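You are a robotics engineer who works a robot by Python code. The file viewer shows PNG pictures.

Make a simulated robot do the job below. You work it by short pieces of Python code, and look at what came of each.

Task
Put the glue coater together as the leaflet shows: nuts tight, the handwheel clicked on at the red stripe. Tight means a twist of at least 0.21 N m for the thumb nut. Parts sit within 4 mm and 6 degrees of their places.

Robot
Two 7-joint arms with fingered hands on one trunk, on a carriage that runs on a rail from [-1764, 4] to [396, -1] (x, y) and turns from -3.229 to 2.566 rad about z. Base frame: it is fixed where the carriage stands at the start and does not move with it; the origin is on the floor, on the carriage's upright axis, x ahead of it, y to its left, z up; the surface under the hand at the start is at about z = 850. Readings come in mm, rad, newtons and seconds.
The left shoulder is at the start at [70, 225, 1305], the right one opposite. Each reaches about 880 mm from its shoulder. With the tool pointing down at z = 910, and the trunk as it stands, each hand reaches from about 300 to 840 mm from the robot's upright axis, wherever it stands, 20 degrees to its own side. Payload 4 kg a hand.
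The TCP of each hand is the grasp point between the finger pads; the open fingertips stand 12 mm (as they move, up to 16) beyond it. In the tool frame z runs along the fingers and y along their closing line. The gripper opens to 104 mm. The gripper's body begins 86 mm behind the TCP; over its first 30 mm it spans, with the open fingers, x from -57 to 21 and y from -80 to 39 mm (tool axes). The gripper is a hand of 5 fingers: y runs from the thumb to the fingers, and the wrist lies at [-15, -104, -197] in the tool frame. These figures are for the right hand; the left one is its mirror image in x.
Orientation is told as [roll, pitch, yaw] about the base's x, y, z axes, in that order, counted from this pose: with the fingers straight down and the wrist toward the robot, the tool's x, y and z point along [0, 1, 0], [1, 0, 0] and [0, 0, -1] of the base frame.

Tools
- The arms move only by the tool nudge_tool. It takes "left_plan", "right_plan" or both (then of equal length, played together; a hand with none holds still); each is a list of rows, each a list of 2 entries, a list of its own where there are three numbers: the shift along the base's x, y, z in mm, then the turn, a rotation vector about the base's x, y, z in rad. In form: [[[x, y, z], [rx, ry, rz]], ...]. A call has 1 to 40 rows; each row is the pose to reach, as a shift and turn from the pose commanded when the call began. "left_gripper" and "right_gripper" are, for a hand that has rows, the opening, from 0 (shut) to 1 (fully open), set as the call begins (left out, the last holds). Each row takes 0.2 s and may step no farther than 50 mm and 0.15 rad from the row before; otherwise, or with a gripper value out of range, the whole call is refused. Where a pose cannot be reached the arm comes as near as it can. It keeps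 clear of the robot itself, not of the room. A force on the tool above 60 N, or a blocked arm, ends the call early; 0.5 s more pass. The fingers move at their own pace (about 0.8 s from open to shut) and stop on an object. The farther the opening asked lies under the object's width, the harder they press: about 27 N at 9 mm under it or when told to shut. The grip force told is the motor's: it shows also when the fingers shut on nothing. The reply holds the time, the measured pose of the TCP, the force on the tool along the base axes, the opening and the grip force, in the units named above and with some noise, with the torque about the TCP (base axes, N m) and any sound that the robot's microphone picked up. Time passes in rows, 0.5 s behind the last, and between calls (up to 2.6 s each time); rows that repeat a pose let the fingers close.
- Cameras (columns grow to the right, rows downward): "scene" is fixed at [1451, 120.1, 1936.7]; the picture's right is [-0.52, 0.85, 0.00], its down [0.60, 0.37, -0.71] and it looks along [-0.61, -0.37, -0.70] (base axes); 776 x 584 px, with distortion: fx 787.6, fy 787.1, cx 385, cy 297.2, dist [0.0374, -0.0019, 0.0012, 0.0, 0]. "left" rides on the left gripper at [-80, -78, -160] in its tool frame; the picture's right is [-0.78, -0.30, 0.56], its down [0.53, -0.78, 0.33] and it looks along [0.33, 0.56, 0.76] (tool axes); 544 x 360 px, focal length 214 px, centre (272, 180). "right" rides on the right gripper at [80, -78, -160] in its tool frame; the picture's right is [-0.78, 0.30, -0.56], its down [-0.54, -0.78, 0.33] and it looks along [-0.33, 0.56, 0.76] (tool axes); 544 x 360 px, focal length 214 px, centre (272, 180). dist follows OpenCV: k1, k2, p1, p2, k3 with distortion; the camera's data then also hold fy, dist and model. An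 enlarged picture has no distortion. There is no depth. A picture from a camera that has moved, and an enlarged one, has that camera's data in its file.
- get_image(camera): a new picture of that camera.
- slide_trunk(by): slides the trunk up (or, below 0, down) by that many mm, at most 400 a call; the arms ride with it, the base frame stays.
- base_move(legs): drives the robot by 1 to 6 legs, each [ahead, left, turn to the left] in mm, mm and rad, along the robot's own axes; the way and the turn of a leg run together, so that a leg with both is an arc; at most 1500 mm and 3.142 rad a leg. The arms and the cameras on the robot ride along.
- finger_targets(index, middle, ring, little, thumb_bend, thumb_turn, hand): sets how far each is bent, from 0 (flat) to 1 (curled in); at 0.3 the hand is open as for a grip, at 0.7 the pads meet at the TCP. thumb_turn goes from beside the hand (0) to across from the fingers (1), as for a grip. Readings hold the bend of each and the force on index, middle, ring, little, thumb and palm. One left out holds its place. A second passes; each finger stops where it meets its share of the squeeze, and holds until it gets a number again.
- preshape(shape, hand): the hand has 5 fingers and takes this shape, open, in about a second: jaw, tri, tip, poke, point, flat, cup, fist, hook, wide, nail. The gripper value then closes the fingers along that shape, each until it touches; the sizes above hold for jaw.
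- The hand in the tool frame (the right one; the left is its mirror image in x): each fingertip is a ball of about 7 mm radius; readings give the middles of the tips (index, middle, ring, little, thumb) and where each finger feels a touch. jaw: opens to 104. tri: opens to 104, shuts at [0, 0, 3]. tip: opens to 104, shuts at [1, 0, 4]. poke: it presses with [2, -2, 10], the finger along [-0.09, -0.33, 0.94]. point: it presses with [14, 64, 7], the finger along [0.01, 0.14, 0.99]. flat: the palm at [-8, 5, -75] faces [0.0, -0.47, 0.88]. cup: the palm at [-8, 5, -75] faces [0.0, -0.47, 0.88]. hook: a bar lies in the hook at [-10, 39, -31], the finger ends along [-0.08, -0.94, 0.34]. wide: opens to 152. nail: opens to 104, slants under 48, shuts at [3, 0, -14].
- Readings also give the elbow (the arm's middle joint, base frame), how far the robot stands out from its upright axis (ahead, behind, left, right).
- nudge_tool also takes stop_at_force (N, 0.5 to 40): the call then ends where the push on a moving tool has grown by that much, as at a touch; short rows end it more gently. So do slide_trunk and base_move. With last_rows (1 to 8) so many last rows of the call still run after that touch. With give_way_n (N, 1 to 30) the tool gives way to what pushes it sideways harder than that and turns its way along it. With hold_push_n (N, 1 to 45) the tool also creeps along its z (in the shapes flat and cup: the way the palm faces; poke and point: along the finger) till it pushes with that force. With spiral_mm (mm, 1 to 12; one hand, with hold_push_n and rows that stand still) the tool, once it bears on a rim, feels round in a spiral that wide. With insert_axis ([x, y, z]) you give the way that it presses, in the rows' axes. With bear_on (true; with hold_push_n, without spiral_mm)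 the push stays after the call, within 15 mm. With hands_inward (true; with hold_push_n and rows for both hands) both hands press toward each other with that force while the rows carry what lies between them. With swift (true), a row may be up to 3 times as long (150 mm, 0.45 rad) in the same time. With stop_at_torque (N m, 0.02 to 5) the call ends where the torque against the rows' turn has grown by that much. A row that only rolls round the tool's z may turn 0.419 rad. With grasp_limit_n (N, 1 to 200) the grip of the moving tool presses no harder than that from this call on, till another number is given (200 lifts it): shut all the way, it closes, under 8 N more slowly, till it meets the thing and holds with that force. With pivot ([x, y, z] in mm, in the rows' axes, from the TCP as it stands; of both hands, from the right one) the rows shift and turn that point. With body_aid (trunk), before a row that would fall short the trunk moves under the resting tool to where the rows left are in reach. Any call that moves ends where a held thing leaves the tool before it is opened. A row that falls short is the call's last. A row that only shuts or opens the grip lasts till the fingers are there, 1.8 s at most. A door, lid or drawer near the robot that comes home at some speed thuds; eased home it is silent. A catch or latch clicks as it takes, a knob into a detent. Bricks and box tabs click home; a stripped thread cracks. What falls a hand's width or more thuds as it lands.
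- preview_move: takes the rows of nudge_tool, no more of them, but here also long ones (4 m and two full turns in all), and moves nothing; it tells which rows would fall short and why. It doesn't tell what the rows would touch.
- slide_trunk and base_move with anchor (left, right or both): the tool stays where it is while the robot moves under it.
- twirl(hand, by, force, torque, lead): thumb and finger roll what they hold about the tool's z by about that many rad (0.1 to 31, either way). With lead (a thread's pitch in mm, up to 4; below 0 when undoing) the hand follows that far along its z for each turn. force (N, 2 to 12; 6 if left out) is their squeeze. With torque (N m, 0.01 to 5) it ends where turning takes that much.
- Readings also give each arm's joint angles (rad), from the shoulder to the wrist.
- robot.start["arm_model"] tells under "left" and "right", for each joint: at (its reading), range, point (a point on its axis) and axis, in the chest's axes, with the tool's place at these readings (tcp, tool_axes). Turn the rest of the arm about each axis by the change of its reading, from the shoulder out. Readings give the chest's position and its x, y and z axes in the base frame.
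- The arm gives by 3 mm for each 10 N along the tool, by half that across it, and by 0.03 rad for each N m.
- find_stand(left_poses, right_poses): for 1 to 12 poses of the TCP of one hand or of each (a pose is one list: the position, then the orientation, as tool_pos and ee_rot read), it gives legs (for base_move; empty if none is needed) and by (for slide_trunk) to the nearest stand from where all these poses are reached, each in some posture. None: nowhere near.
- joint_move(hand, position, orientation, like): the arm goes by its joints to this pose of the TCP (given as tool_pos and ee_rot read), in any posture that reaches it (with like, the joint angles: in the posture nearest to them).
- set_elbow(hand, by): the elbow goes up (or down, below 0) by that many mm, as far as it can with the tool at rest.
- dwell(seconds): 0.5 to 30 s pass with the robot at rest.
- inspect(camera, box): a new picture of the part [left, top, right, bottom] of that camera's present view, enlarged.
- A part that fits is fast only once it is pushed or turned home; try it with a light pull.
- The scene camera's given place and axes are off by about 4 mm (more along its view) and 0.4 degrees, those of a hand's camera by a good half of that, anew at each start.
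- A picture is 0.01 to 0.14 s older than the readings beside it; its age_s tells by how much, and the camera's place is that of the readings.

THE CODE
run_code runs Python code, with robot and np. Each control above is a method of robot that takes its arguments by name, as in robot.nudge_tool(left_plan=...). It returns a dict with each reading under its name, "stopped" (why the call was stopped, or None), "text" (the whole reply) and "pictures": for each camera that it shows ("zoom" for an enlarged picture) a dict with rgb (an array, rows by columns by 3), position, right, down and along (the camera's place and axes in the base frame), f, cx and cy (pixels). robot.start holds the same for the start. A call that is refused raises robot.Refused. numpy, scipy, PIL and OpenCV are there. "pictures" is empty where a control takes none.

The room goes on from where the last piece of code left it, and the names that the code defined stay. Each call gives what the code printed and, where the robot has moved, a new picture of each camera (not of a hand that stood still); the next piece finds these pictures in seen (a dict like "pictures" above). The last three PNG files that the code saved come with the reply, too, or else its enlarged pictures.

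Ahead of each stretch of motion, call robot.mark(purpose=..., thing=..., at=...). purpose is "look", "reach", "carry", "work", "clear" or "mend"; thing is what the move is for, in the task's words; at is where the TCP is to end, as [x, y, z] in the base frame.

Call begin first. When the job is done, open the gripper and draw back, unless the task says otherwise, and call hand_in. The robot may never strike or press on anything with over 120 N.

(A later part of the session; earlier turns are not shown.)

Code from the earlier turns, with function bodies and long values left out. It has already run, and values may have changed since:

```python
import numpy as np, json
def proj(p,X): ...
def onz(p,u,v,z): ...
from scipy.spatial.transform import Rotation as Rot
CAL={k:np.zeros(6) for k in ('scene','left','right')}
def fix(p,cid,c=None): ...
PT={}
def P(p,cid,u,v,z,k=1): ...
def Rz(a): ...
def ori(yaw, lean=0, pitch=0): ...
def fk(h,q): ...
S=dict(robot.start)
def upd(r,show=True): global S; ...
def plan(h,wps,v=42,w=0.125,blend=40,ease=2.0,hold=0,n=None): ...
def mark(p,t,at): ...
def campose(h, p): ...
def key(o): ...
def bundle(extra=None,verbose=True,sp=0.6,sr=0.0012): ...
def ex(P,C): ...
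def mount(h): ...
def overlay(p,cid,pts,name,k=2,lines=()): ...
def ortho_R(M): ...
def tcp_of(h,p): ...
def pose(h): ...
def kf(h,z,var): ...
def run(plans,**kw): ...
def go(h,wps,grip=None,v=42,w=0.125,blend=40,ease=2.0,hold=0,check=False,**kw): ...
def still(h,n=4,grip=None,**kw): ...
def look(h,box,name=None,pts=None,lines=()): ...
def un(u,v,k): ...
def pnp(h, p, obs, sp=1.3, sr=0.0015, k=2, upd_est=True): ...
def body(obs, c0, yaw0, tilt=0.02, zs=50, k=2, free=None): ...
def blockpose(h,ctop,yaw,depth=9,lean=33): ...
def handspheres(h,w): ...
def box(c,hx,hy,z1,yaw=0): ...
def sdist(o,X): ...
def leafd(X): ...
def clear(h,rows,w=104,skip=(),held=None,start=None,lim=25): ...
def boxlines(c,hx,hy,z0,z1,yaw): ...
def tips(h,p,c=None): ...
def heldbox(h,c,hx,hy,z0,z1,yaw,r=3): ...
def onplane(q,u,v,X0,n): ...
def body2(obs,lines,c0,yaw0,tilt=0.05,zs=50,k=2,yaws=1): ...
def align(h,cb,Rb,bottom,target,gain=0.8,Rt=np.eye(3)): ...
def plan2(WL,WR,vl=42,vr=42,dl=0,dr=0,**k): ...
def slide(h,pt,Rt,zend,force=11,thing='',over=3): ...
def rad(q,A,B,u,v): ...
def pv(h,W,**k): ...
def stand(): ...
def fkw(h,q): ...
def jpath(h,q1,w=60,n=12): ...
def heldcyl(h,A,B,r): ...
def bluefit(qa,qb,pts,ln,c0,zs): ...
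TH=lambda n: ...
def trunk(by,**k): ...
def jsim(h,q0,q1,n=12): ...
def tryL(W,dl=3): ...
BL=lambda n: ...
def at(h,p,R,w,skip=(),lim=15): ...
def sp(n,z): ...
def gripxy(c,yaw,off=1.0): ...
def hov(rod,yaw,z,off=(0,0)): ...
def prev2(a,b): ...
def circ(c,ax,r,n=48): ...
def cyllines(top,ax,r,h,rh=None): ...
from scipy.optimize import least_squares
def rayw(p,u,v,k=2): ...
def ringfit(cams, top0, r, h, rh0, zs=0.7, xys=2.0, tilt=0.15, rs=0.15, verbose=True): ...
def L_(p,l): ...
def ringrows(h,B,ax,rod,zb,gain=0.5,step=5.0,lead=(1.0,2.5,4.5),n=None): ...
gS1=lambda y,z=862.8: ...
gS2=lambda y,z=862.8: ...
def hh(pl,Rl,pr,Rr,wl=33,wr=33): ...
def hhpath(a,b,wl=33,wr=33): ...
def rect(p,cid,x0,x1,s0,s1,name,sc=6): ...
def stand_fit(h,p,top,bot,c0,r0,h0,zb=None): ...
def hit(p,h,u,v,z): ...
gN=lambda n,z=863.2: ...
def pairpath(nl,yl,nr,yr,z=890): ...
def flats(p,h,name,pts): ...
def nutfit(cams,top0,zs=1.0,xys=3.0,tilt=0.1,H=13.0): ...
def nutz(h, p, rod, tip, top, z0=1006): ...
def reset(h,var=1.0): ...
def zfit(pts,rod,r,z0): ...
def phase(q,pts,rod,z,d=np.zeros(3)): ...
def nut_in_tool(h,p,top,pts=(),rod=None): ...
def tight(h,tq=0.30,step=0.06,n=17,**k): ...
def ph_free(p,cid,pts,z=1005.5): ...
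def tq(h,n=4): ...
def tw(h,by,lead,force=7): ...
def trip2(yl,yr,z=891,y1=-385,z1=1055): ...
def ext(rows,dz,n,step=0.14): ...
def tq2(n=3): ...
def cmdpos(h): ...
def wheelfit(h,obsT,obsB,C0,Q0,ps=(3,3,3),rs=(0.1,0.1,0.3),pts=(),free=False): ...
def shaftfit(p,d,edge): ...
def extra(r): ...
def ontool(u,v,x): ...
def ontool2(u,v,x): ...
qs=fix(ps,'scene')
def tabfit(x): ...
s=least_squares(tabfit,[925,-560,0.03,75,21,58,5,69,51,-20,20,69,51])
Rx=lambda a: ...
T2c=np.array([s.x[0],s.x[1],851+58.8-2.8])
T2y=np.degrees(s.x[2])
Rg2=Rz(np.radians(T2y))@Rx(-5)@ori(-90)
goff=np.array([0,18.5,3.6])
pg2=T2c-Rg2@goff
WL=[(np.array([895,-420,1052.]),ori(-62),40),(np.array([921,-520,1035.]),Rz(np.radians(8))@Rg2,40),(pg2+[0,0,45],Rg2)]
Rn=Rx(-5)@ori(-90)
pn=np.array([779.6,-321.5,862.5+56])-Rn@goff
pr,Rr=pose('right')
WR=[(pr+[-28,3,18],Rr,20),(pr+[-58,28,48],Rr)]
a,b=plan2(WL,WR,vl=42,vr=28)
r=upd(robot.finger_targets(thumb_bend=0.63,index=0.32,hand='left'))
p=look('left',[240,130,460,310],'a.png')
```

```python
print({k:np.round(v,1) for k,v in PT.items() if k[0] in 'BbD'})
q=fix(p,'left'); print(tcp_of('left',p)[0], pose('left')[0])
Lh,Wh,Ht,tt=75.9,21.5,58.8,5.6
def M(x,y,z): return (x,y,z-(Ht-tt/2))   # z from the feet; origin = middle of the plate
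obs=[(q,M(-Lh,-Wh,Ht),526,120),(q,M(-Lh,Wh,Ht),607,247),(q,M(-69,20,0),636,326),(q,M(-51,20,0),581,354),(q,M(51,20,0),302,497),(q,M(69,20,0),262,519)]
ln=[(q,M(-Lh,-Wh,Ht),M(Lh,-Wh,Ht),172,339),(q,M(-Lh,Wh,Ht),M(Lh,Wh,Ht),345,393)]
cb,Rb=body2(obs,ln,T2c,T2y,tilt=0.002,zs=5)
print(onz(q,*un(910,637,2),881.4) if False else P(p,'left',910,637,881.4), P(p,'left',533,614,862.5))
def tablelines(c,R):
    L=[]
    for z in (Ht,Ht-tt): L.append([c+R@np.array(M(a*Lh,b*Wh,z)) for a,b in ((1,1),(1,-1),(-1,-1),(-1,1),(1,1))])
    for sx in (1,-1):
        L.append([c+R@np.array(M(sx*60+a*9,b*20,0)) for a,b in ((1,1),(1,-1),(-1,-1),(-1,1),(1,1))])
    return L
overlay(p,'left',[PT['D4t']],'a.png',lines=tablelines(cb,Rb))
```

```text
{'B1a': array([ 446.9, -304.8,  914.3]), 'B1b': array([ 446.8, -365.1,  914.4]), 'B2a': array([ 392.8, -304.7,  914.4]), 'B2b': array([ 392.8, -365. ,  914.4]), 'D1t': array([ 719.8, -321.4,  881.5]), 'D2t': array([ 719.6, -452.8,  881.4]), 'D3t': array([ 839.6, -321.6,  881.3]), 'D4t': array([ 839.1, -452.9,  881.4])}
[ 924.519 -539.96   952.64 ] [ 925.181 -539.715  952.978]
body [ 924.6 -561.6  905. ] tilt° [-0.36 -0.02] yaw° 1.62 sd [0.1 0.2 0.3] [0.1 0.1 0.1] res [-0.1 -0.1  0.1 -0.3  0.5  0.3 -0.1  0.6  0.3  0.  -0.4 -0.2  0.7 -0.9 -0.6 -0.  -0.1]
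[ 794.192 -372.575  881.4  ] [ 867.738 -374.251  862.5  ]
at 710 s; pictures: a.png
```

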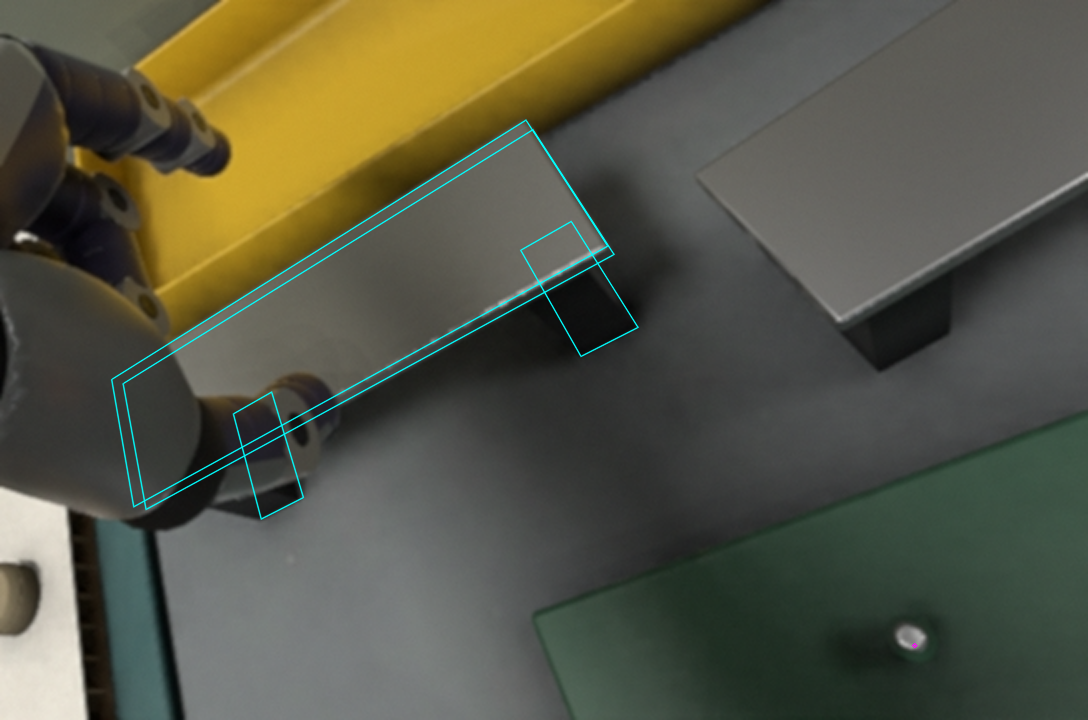

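```python
pL=p
ps1=look('scene',[235,295,335,400],'b.png')
print(CAL)
```

```text
{'scene': array([ 0.139,  1.046,  4.176,  0.007,  0.   , -0.   ]), 'left': array([ 0.878,  1.326, -5.069, -0.004, -0.002, -0.002]), 'right': array([-1.948,  0.966, -2.59 ,  0.004, -0.001, -0.   ])}
at 710 s; pictures: b.png
```

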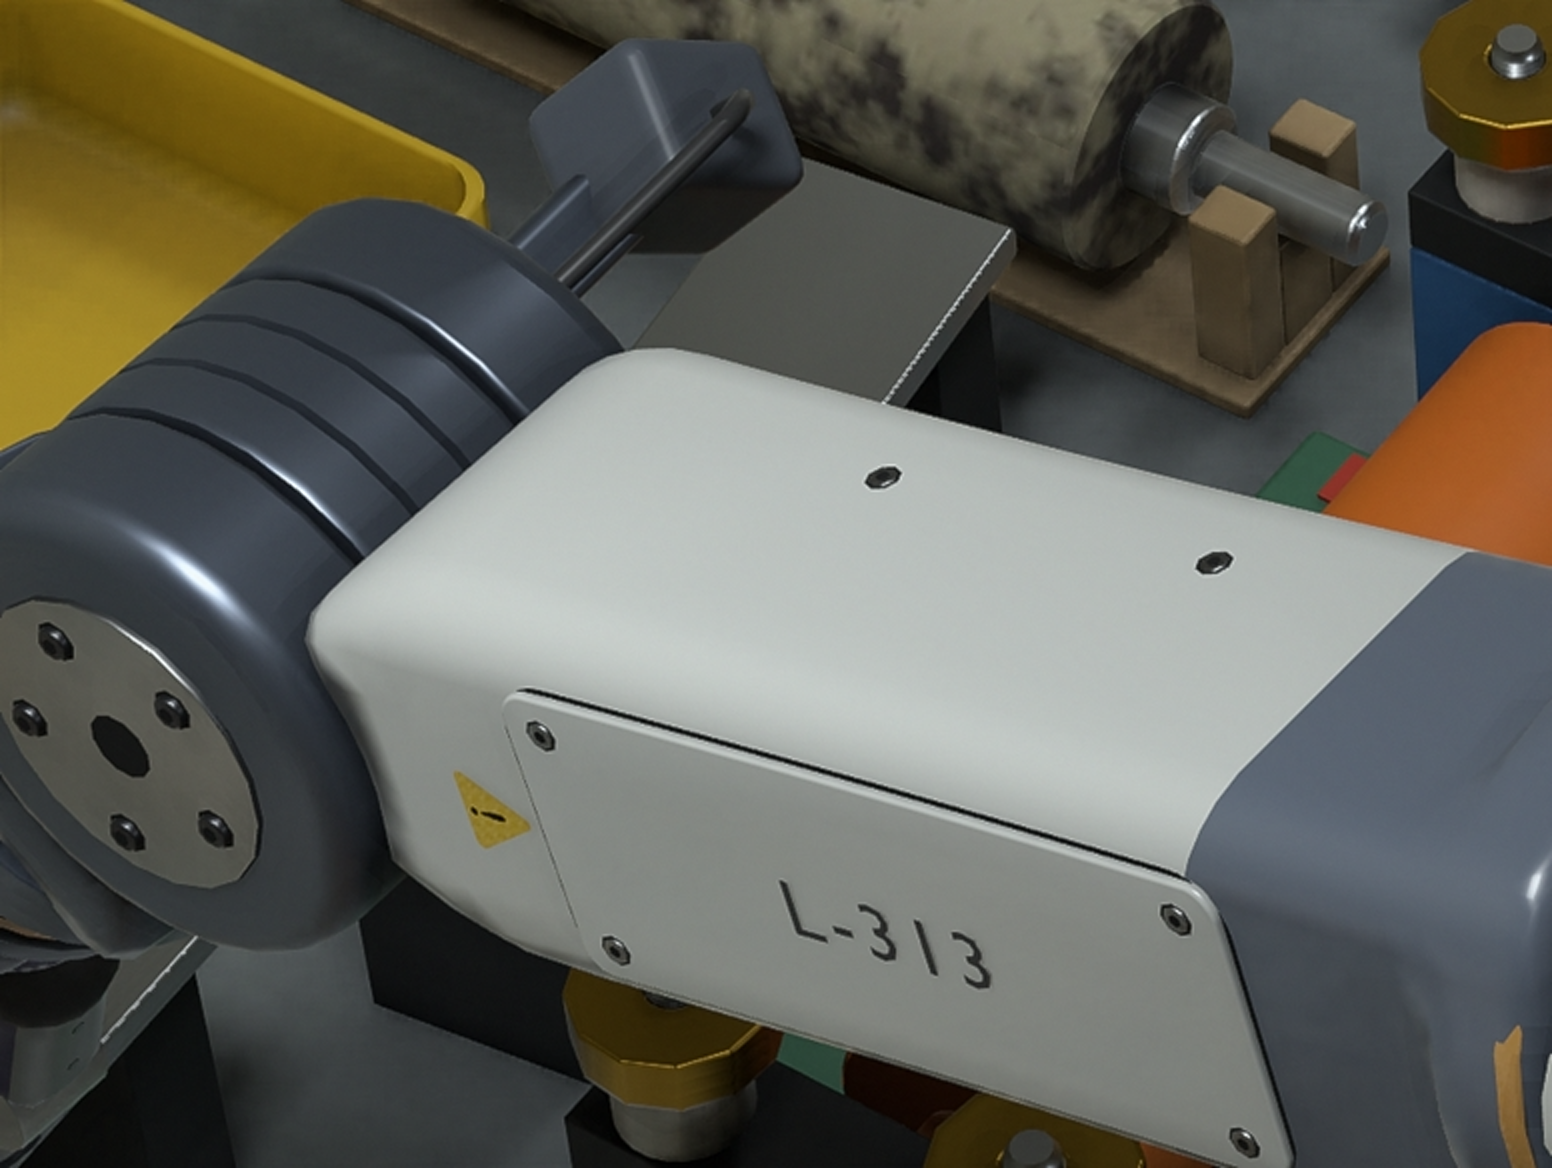

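```python
qs1=fix(ps1,'scene')
def joint(x):
    c2=np.r_[x[0:2],x[6]]; R2=Rz(x[2]); c1=np.r_[x[3:5],x[6]]; R1=Rz(x[5]); L,W,H,t,xo,xi,yl=x[7:14]; ql=fix(pL,'left',CAL['left']+x[14:20])
    O=[(qs,2,(L,-W,H),295,803),(qs,2,(-L,-W,H),932,131),(qs,2,(-L,W,H),1146,231),(qs,2,(L,W,H),520,925),(qs,2,(L,W,H-t),526,946),(qs,2,(-L,W,H-t),1152,253),
       (qs,2,(xo,-yl,0),410,1003),(qs,2,(xo,yl,0),610,1110),(qs,2,(xi,yl,0),684,1027),(qs,2,(-xi,yl,0),1093,564),(qs,2,(-xo,yl,0),1160,489),
       (ql,2,(-L,-W,H),526,120),(ql,2,(-L,W,H),607,247),(ql,2,(-xo,yl,0),636,326),(ql,2,(-xi,yl,0),581,354),(ql,2,(xi,yl,0),302,497),(ql,2,(xo,yl,0),262,519),
       (qs,1,(L,-W,H),1216,120),(qs,1,(L,W,H),1446,203),(qs,1,(xo,-yl,0),1290,322),(qs1,1,(-L,W,H),1010,228),(qs1,1,(xo,-yl,0),374,1002),
       (ql,1,(L,-W,H),696,175),(ql,1,(L,W,H),840,320),(ql,1,(xo,yl,0),881,371),(ql,1,(xi,yl,0),949,334)]
    r=[]
    for q,k,m,u,v in O:
        X=(c2+R2@np.array(m)) if k==2 else (c1+R1@np.array(m)); r+=list((proj(q,X)-un(u,v,2))*((X-q['position'])@q['along'])/q['f']/0.3)
    X=PT['D4t']; r+=list((proj(ql,X)-un(910,637,2))*((X-ql['position'])@ql['along'])/ql['f']/0.3)
    return np.r_[r,x[14:17]/1.2,x[17:20]/0.002,(x[6]-851)/0.5]
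x0=np.r_[925.7,-559.4,0.03,747,-534,0.12,851,75.8,21.5,58.8,5.6,69,51,20,np.zeros(6)]
sj=least_squares(joint,x0,x_scale=[1,1,.01,1,1,.01]+[1]*11+[.001]*3); x=sj.x
print(np.round(x[:14],2),np.degrees(x[[2,5]]),np.round(x[14:17],1),np.round(x[17:]*1000,1)); print(np.round(sj.fun*.3,1))
ql=fix(pL,'left',CAL['left']+x[14:20]); print('tcp',tcp_of('left',pL)[0]+ql['position']-fix(pL,'left')['position'], pose('left')[0], cmdpos('left'))
```

```text
[ 925.25 -560.2     0.03  746.66 -534.93    0.13  850.23   75.71   21.5    58.18    5.27   68.71   51.38   19.84] [1.839 7.237] [-0.9  0.7 -1.3] [-2.1 -0.  -1.2]
[-0.   0.4 -0.2  0.1  0.1  0.4 -0.1 -0.2 -0.1 -0.2 -0.2  0.3  0.1 -0.1  0.2 -0.1  0.  -0.1  0.2 -0.3 -0.1 -0.1 -0.1  0.1  0.  -0.4  0.2  0.2  0.2  0.2  0.
  0.2 -0.2 -0.2 -0.  -0.1  0.3  0.   0.2  0.   0.1 -0.3  0.1 -0.1 -0.2 -0.1 -0.3  0.3 -0.3  0.2  0.2 -0.4  0.5 -0.1 -0.2  0.2 -0.3 -0.3 -0.  -0.2 -0.5]
tcp [ 925.102 -538.849  953.858] [ 925.181 -539.715  952.978] [ 925.204 -539.699  954.427]
at 710 s; pictures: scene
```

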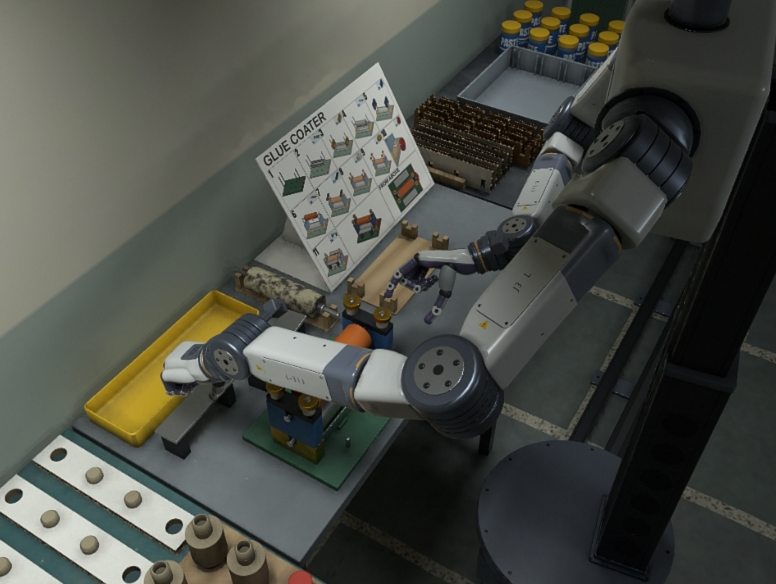

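```python
Lh,Wh,Ht,tt=75.75,21.5,58.2,5.3
T2c=np.array([925.25,-560.2,905.8]); T2y=1.84; T1c=np.array([746.66,-534.93,905.8]); T1y=7.24
kf('left',np.array([925.1,-538.85,953.86]),0.5)
Rg2=Rz(np.radians(T2y))@Rx(-5)@ori(-90); goff=np.array([-5.7,18.5,3.5]); pg2=T2c-Rg2@goff; print(pg2,pose('left')[0])
mark('reach','grey table',pg2)
r=go('left',[(pg2+[0,0,22],Rg2,10),(pg2,Rg2)],v=20)
p=look('left',[225,130,405,290]); t_,R_=tcp_of('left',p); tips=[t_+R_@np.array(S['left_fingertips'][i]) for i in (0,4)]
print(S['left_fingertips'],tips,t_)
overlay(p,'left',tips,'a.png',lines=tablelines(T2c,Rz(np.radians(T2y))))
ps=look('scene',[160,360,240,440]); overlay(ps,'scene',tips,'b.png')
```

```text
[ 930.346 -541.292  907.674] [ 925.135 -539.225  953.478]
t=711.6 left pos [ 930.3 -540.9  907.8] rpy° [ -0.3  -4.7 -87.9] F [0.5, 0.2, 0.7] T [0.0, -0.03, 0.0] w 59.3 grip 0.2 ff [0.0, 0.0, 0.1, 0.1, 0.0, 0.1] stopped: None
   >> ["left joints allow a turn about the tool's z of: [0.0, 0.0]"]
   est [ 930.3 -541.1  907.7]
[[-5.7, 56.1, 3.0], [9.1, -4.3, -47.4], [25.1, -6.9, -54.8], [36.0, -9.1, -61.7], [-5.6, -18.0, 3.0]] [array([ 925.556, -597.01 ,  909.769]), array([ 923.227, -523.207,  903.555])] [ 929.416 -540.7    908.035]
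at 712 s; pictures: scene, left, a.png, b.png
```

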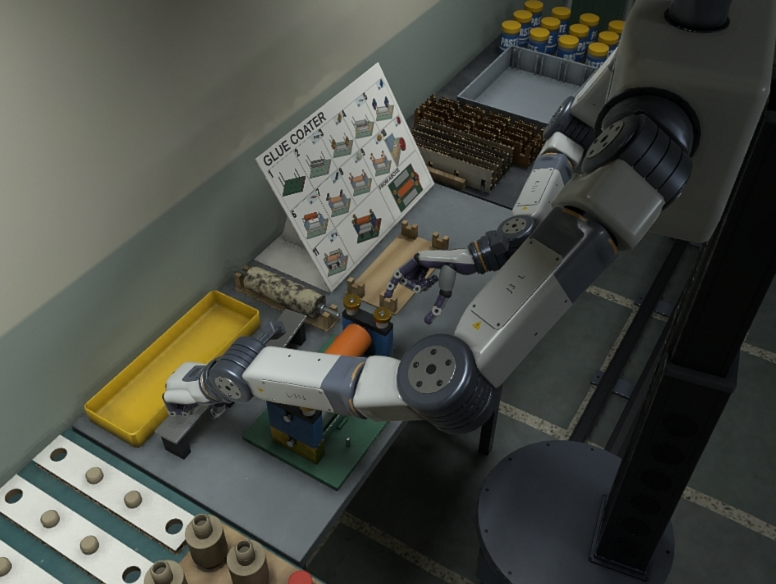

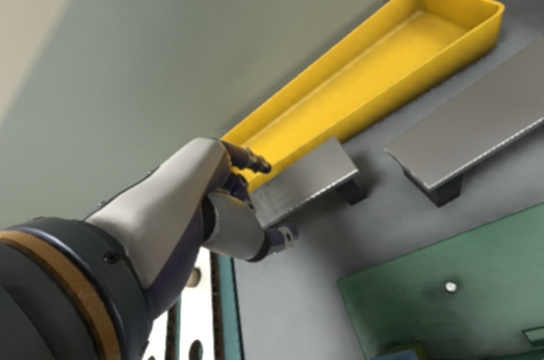

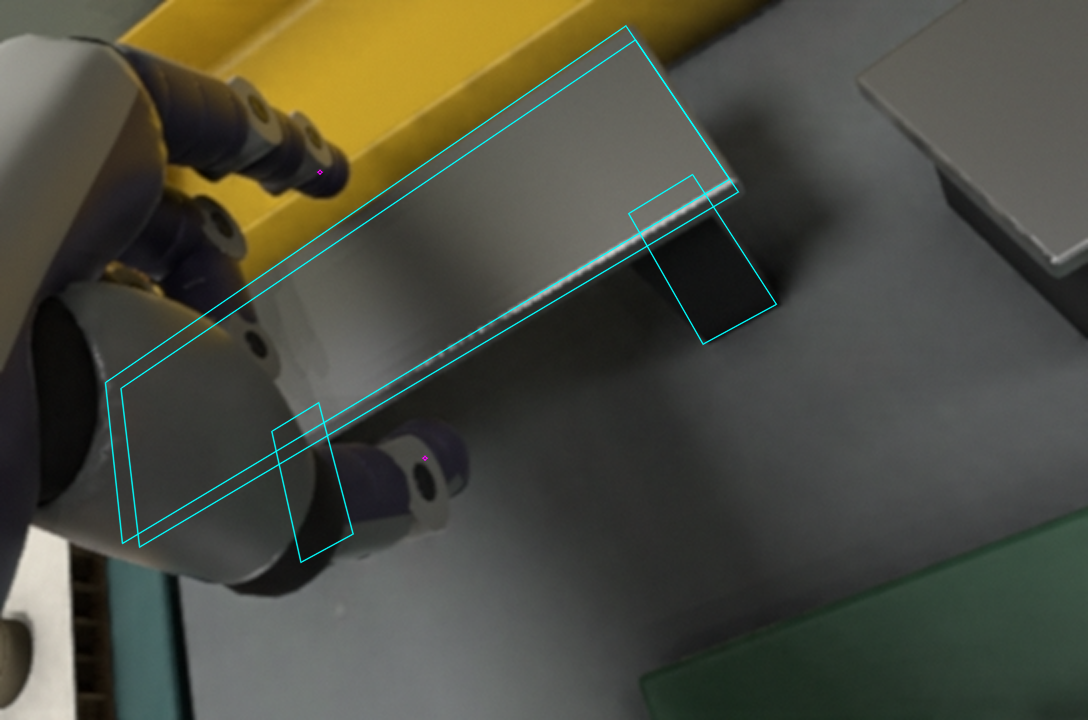

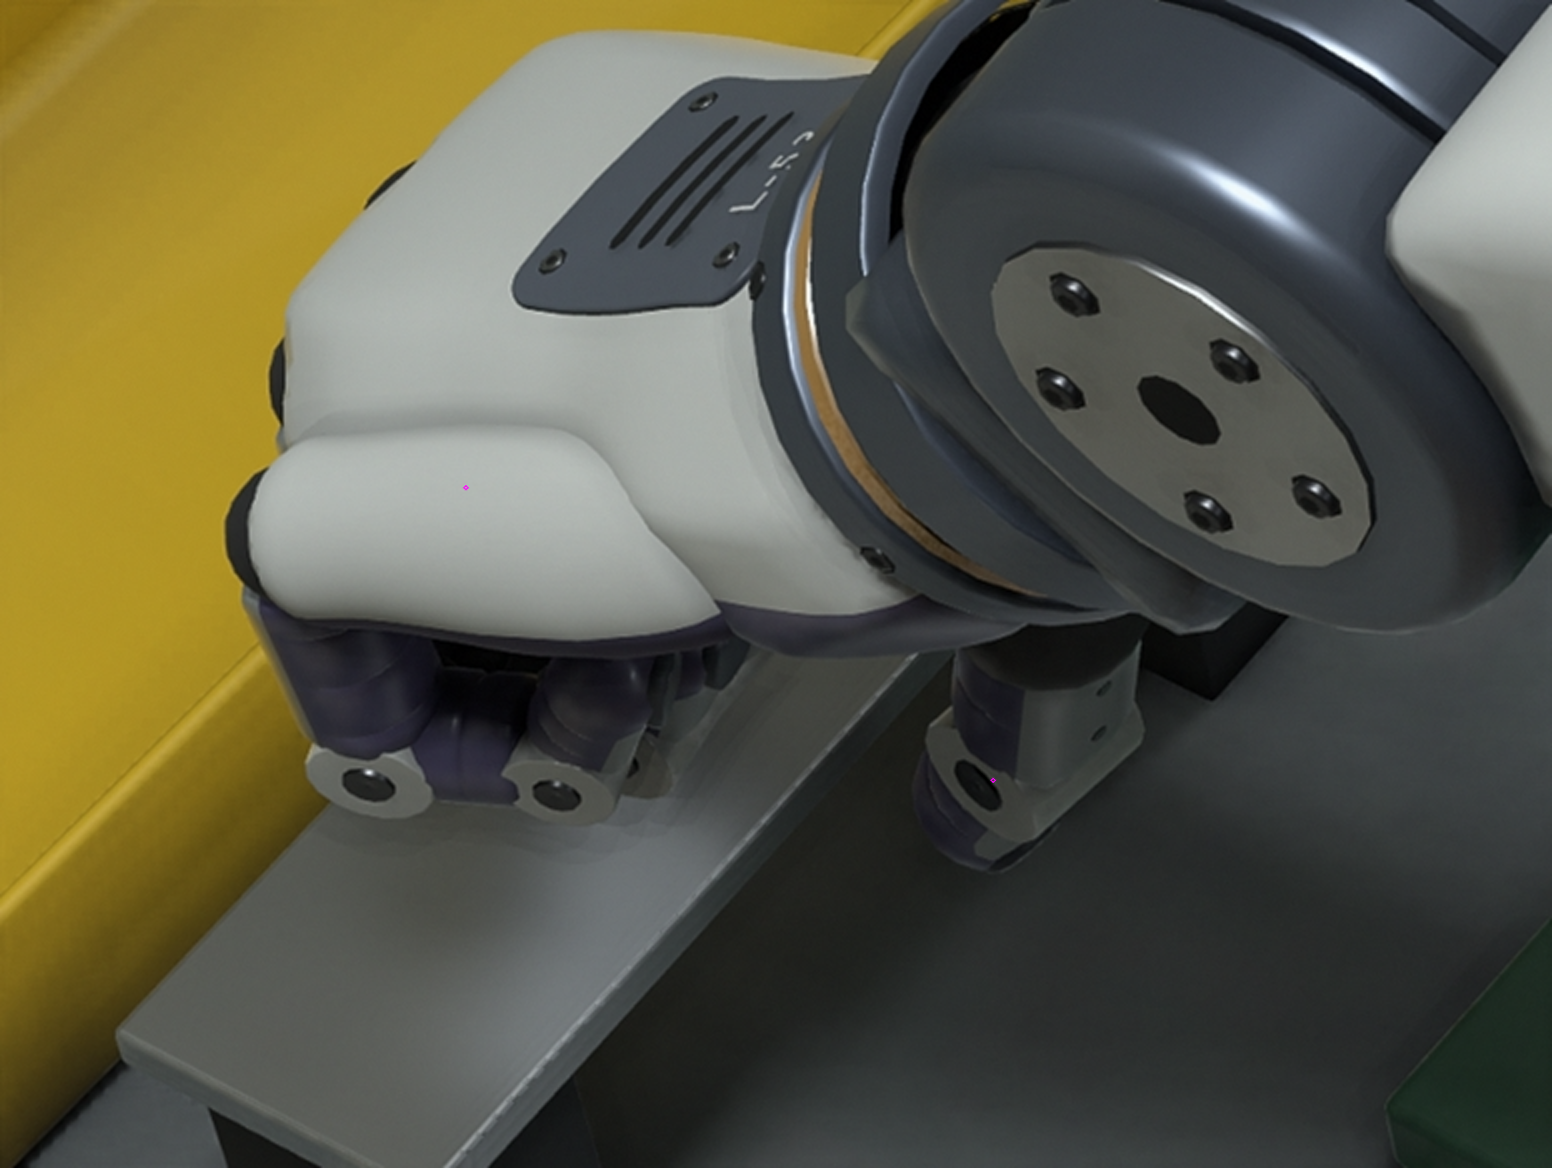

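```python
r=upd(robot.finger_targets(thumb_bend=0.71,index=0.47,hand='left')); print('\n'.join(l for l in r['text'].split('\n') if not l.startswith('right')))
p=look('left',[225,130,405,290]); t_,R_=tcp_of('left',p); tips=[t_+R_@np.array(S['left_fingertips'][i]) for i in (0,4)]
overlay(p,'left',tips,'a.png',lines=tablelines(T2c,Rz(np.radians(T2y))))
ps=look('scene',[150,355,250,465]); overlay(ps,'scene',tips,'b.png',lines=tablelines(T2c,Rz(np.radians(T2y))))
```

```text
time: 713.4
left_tool_pos: [930.4, -542.4, 907.6]
left_ee_rot: [-0.005, -0.082, -1.536]
left_wrist_force: [-0.2, 0.5, -1.1]
left_mean force: [-0.05, -0.05, 0.07]
left_torque: [0.05, 0.0, -0.01]
left_width: 38.2
left_gripper_force: 12.3
left_shape: fingers
left_bend: [0.39, 0.93, 0.95, 0.96, 0.69, 1.0]
left_finger forces: [12.0, 0.0, 0.0, 0.0, 11.9, 0.0]
left_fingertips: [[-7.5, 46.8, 4.1], [9.1, -4.3, -47.4], [25.1, -6.9, -54.8], [36.0, -9.1, -61.7], [4.9, -5.1, 0.4]]
left_touch: [[-5.7, 42.9, 1.4], -, -, -, [4.2, -0.1, 1.5]]
left_joint angles: [0.62, 0.918, -0.909, 1.141, 1.182, -0.492, -0.042]
left_elbow: [908.7, -126.7, 1213.0]
trunk travel left (down, up): [-881.0, 59.0]
robot x, y, heading: [396.5, -2.4, -1.404]
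stands out: [680.0, 521.0, 561.0, 2367.0]
chest position: [394.4, 0.2, 1386.6]
chest axes: [[0.1646, -0.9864, -0.0002], [0.9864, 0.1646, -0.0002], [0.0002, -0.0002, 1.0]]
at 713 s; pictures: scene, left, a.png, b.png
```

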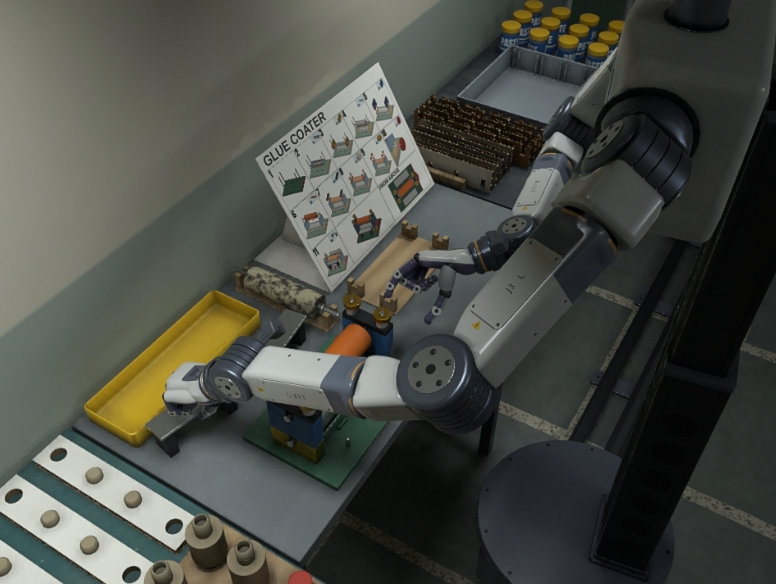

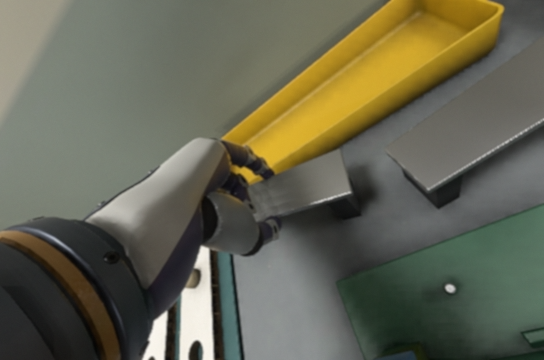

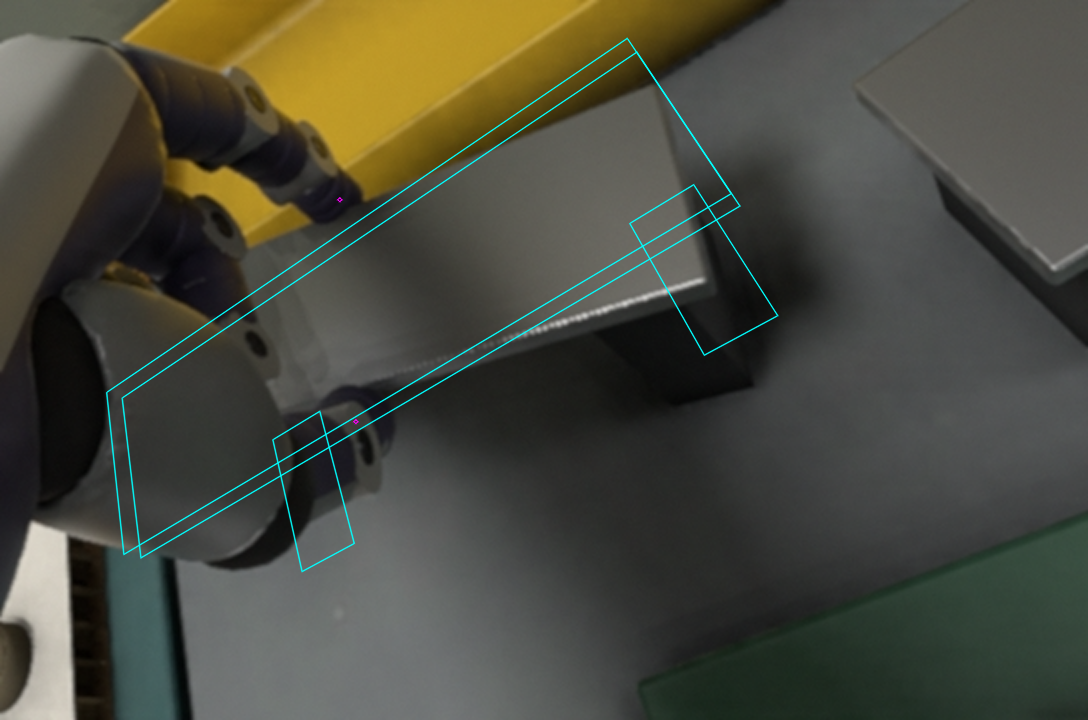

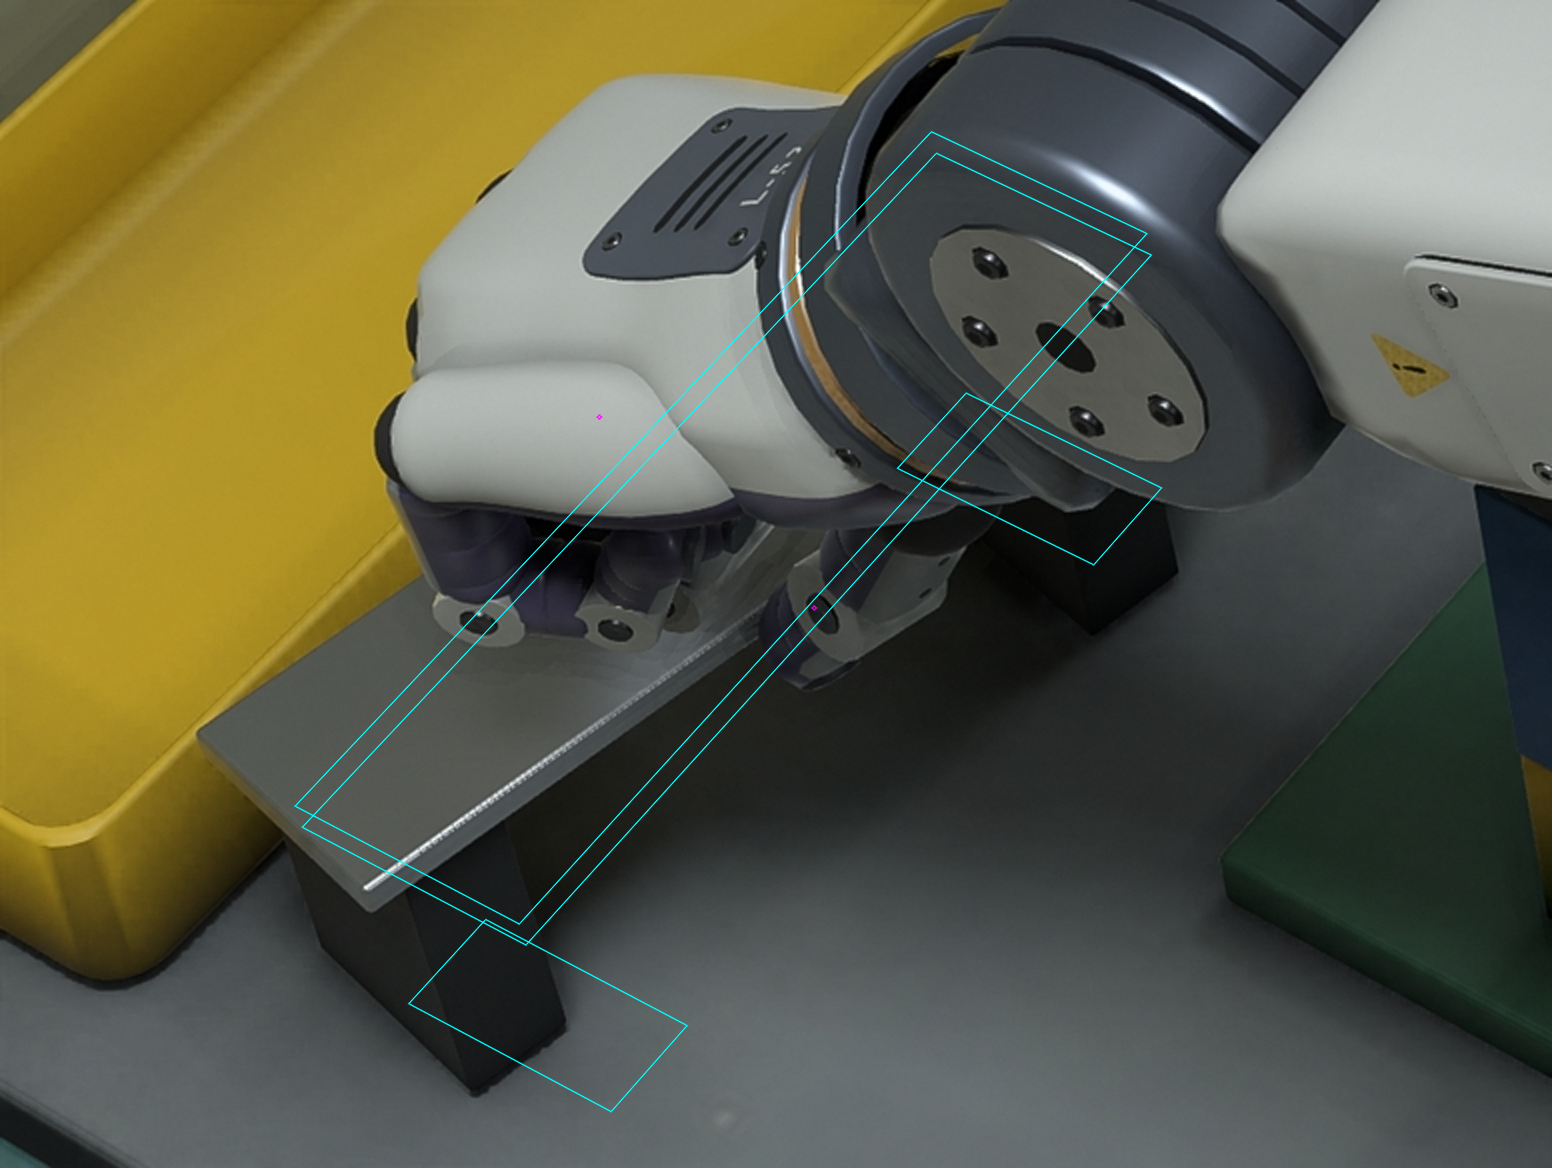

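```python
def M(x,y,z): return (x,y,z-(Ht-tt/2))
# camera pose from the untouched table and the base corner
W1=lambda m:T1c+Rz(np.radians(T1y))@np.array(M(*m))
p2=look('left',[300,110,544,310],'a.png')
q=fix(p,'left'); qs=fix(ps,'scene')
obs=[(qs,M(Lh,-Wh,Ht),196,734),(qs,M(Lh,Wh,Ht),366,890),(qs,M(Lh,Wh,Ht-tt),371,913),(qs,M(69,-20,0),321,946),(qs,M(69,20,0),473,1096),(qs,M(51,20,0),567,1027),(qs,M(-51,20,0),1093,635),(qs,M(-69,20,0),1179,572),
     (q,M(-Lh,-Wh,Ht),654,83),(q,M(-Lh,Wh,Ht),705,280),(q,M(-69,20,0),753,385),(q,M(-51,20,0),675,405)]
cb,Rb=body2(obs,[],T2c,-10,tilt=0.2,zs=5)
pl,Rl=pose('left'); print('in tool',Rl.T@(cb-pl),np.degrees(Rot.from_matrix(Rl.T@Rb@ori(-90)).as_rotvec()))
for n,v in (('itip',S['left_fingertips'][0]),('ttip',S['left_fingertips'][4]),('itouch',[-5.7,42.9,1.4]),('ttouch',[4.2,-0.1,1.5])): print(n,np.round(Rb.T@(pl+Rl@np.array(v)-cb),1))
```

```text
body [ 929.6 -565.3  905. ] tilt° [ 1.64 -1.04] yaw° -11.39 sd [0.1 0.2 0.2] [0.1 0.1 0.1] res [-0.2  0.2 -0.3  0.1  0.1 -0.1 -0.2  0.6  0.1 -0.5  0.4 -0.9 -0.8 -0.2 -0.6 -0.5 -0.2  1.1  0.2 -0.1  0.7  0.2  0.2  0.4  0.  -0.  -0. ]
in tool [-1.528 23.825  4.738] [ 6.43   0.636 13.398]
itip [ -0.5 -23.5   3.3]
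ttip [-0.5 29.9  1. ]
itouch [  0.4 -19.    5.5]
ttouch [ 0.  24.8  0.5]
at 713 s; pictures: a.png
```

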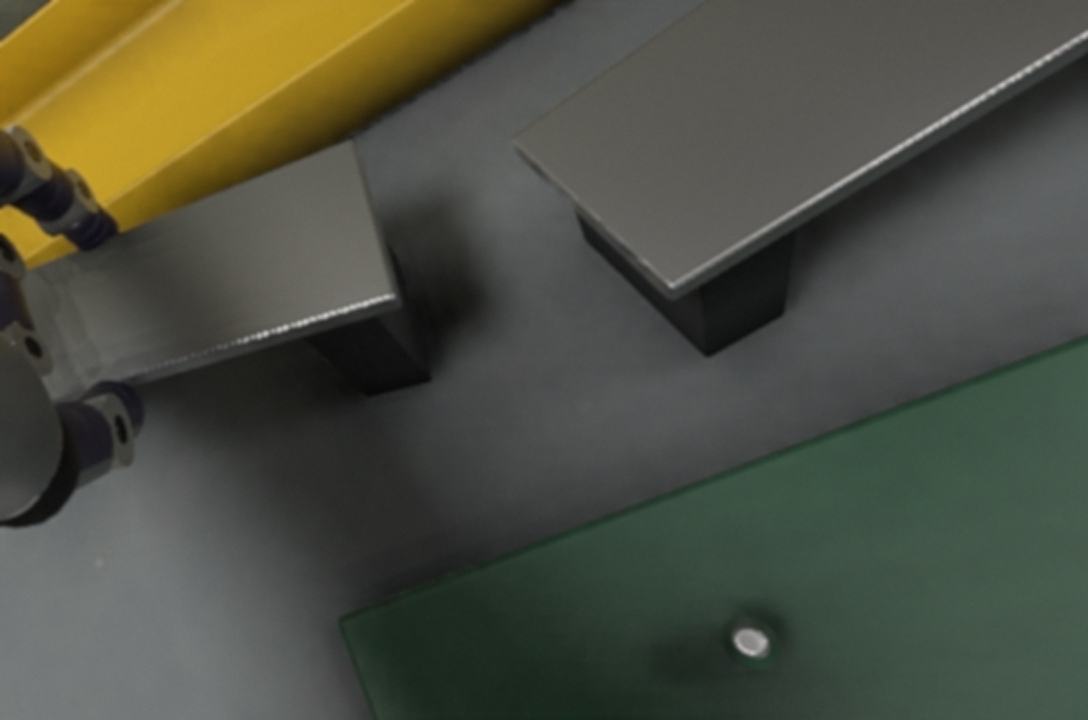

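```python
c=pnp('left',p2,[(p2,W1((Lh,-Wh,Ht)),513,141),(p2,W1((Lh,Wh,Ht)),671,287),(p2,W1((69,20,0)),709,356),(p2,W1((51,20,0)),785,314),(p2,'D4t',750,641)])
q2=fix(p2,'left',c)
obs=obs[:8]+[(q2,M(-Lh,-Wh,Ht),353,140),(q2,M(-Lh,Wh,Ht),394,297),(q2,M(-69,20,0),431,378),(q2,M(-51,20,0),369,396)]
cb,Rb=body2(obs,[],T2c,-10,tilt=0.2,zs=5)
pl,Rl=pose('left'); print(pl,'in tool',Rl.T@(cb-pl),np.degrees(Rot.from_matrix(Rl.T@Rb@ori(-90)).as_rotvec()))
for n,v in (('itip',S['left_fingertips'][0]),('ttip',S['left_fingertips'][4]),('itouch',[-5.7,42.9,1.4]),('ttouch',[4.2,-0.1,1.5])): print(n,np.round(Rb.T@(pl+Rl@np.array(v)-cb),1))
```

```text
pnp [-1.1  1.4 -0.7] [-0.9 -0.4 -0.6] res [0.4 0.2 0.6 0.3 0.6] tcp [ 929.7 -541.4  909.8]
body [ 930.6 -563.4  907.1] tilt° [ 1.19 -1.06] yaw° -11.58 sd [0.1 0.2 0.2] [0.1 0.1 0.1] res [-0.   0.1 -0.1  0.3  0.2  0.1 -0.4  0.4 -0.1 -0.4  0.3 -0.8 -0.5  0.2 -0.2 -0.1 -0.3  0.2  0.1 -0.3  0.8  0.6  0.   0.2  0.  -0.   0.1]
[ 929.948 -541.267  908.918] in tool [-0.082 21.931  3.625] [ 5.986  0.687 13.588]
itip [ -1.4 -25.8   2.2]
ttip [-1.5 27.6  0.3]
itouch [ -0.5 -21.3   4.5]
ttouch [-1.  22.5 -0.2]
at 713 s; pictures: none, as the robot has not moved
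```

```python
pl,Rl=pose('left'); G=(Rl.T@(cb-pl),Rl.T@Rb)
mark('carry','grey table',pl+[0,0,20])
r=run({'left':([[[0,1,4],[0,0,0]],[[0,2,11],[0,0,0]],[[0,3,20],[0,0,0]],[[0,3,20],[0,0,0]],[[0,3,20],[0,0,0]]],None)}); extra(r); print(S['left_fingertips'],S['left_touch'],S.get('left_mean force'))
def held(h='left'):
    p,R=pose(h); return p+R@G[0],R@G[1]
p2=look('left',[300,110,544,310]); t_,R_=tcp_of('left',p2); overlay(p2,'left',[PT['D4t']],'a.png',lines=tablelines(t_+R_@G[0],R_@G[1]))
ps=look('scene',[140,355,240,465]); overlay(ps,'scene',[],'b.png',lines=tablelines(*held()))
```

```text
t=714.7 left pos [ 929.6 -539.5  928.4] rpy° [ -0.3  -4.6 -88.2] F [-0.9, 0.2, -2.7] T [0.05, 0.01, 0.0] w 38.2 grip 11.3 ff [11.9, 0.1, 0.0, 0.0, 11.8, 0.0] stopped: None
   >> ["left joints allow a turn about the tool's z of: [0.0, 0.0]"]
   est [ 929.9 -538.6  928.8]
['time: 714.7', "left joints allow a turn about the tool's z of: [0.0, 0.0]"]
[[-7.5, 46.8, 4.1], [9.1, -4.3, -47.4], [25.1, -6.9, -54.8], [36.0, -9.1, -61.7], [4.9, -5.1, 0.4]] [[-5.7, 43.0, 2.1], None, None, None, [4.3, -0.6, 0.9]] [0.0, 0.16, -1.79]
at 715 s; pictures: scene, left, a.png, b.png
```

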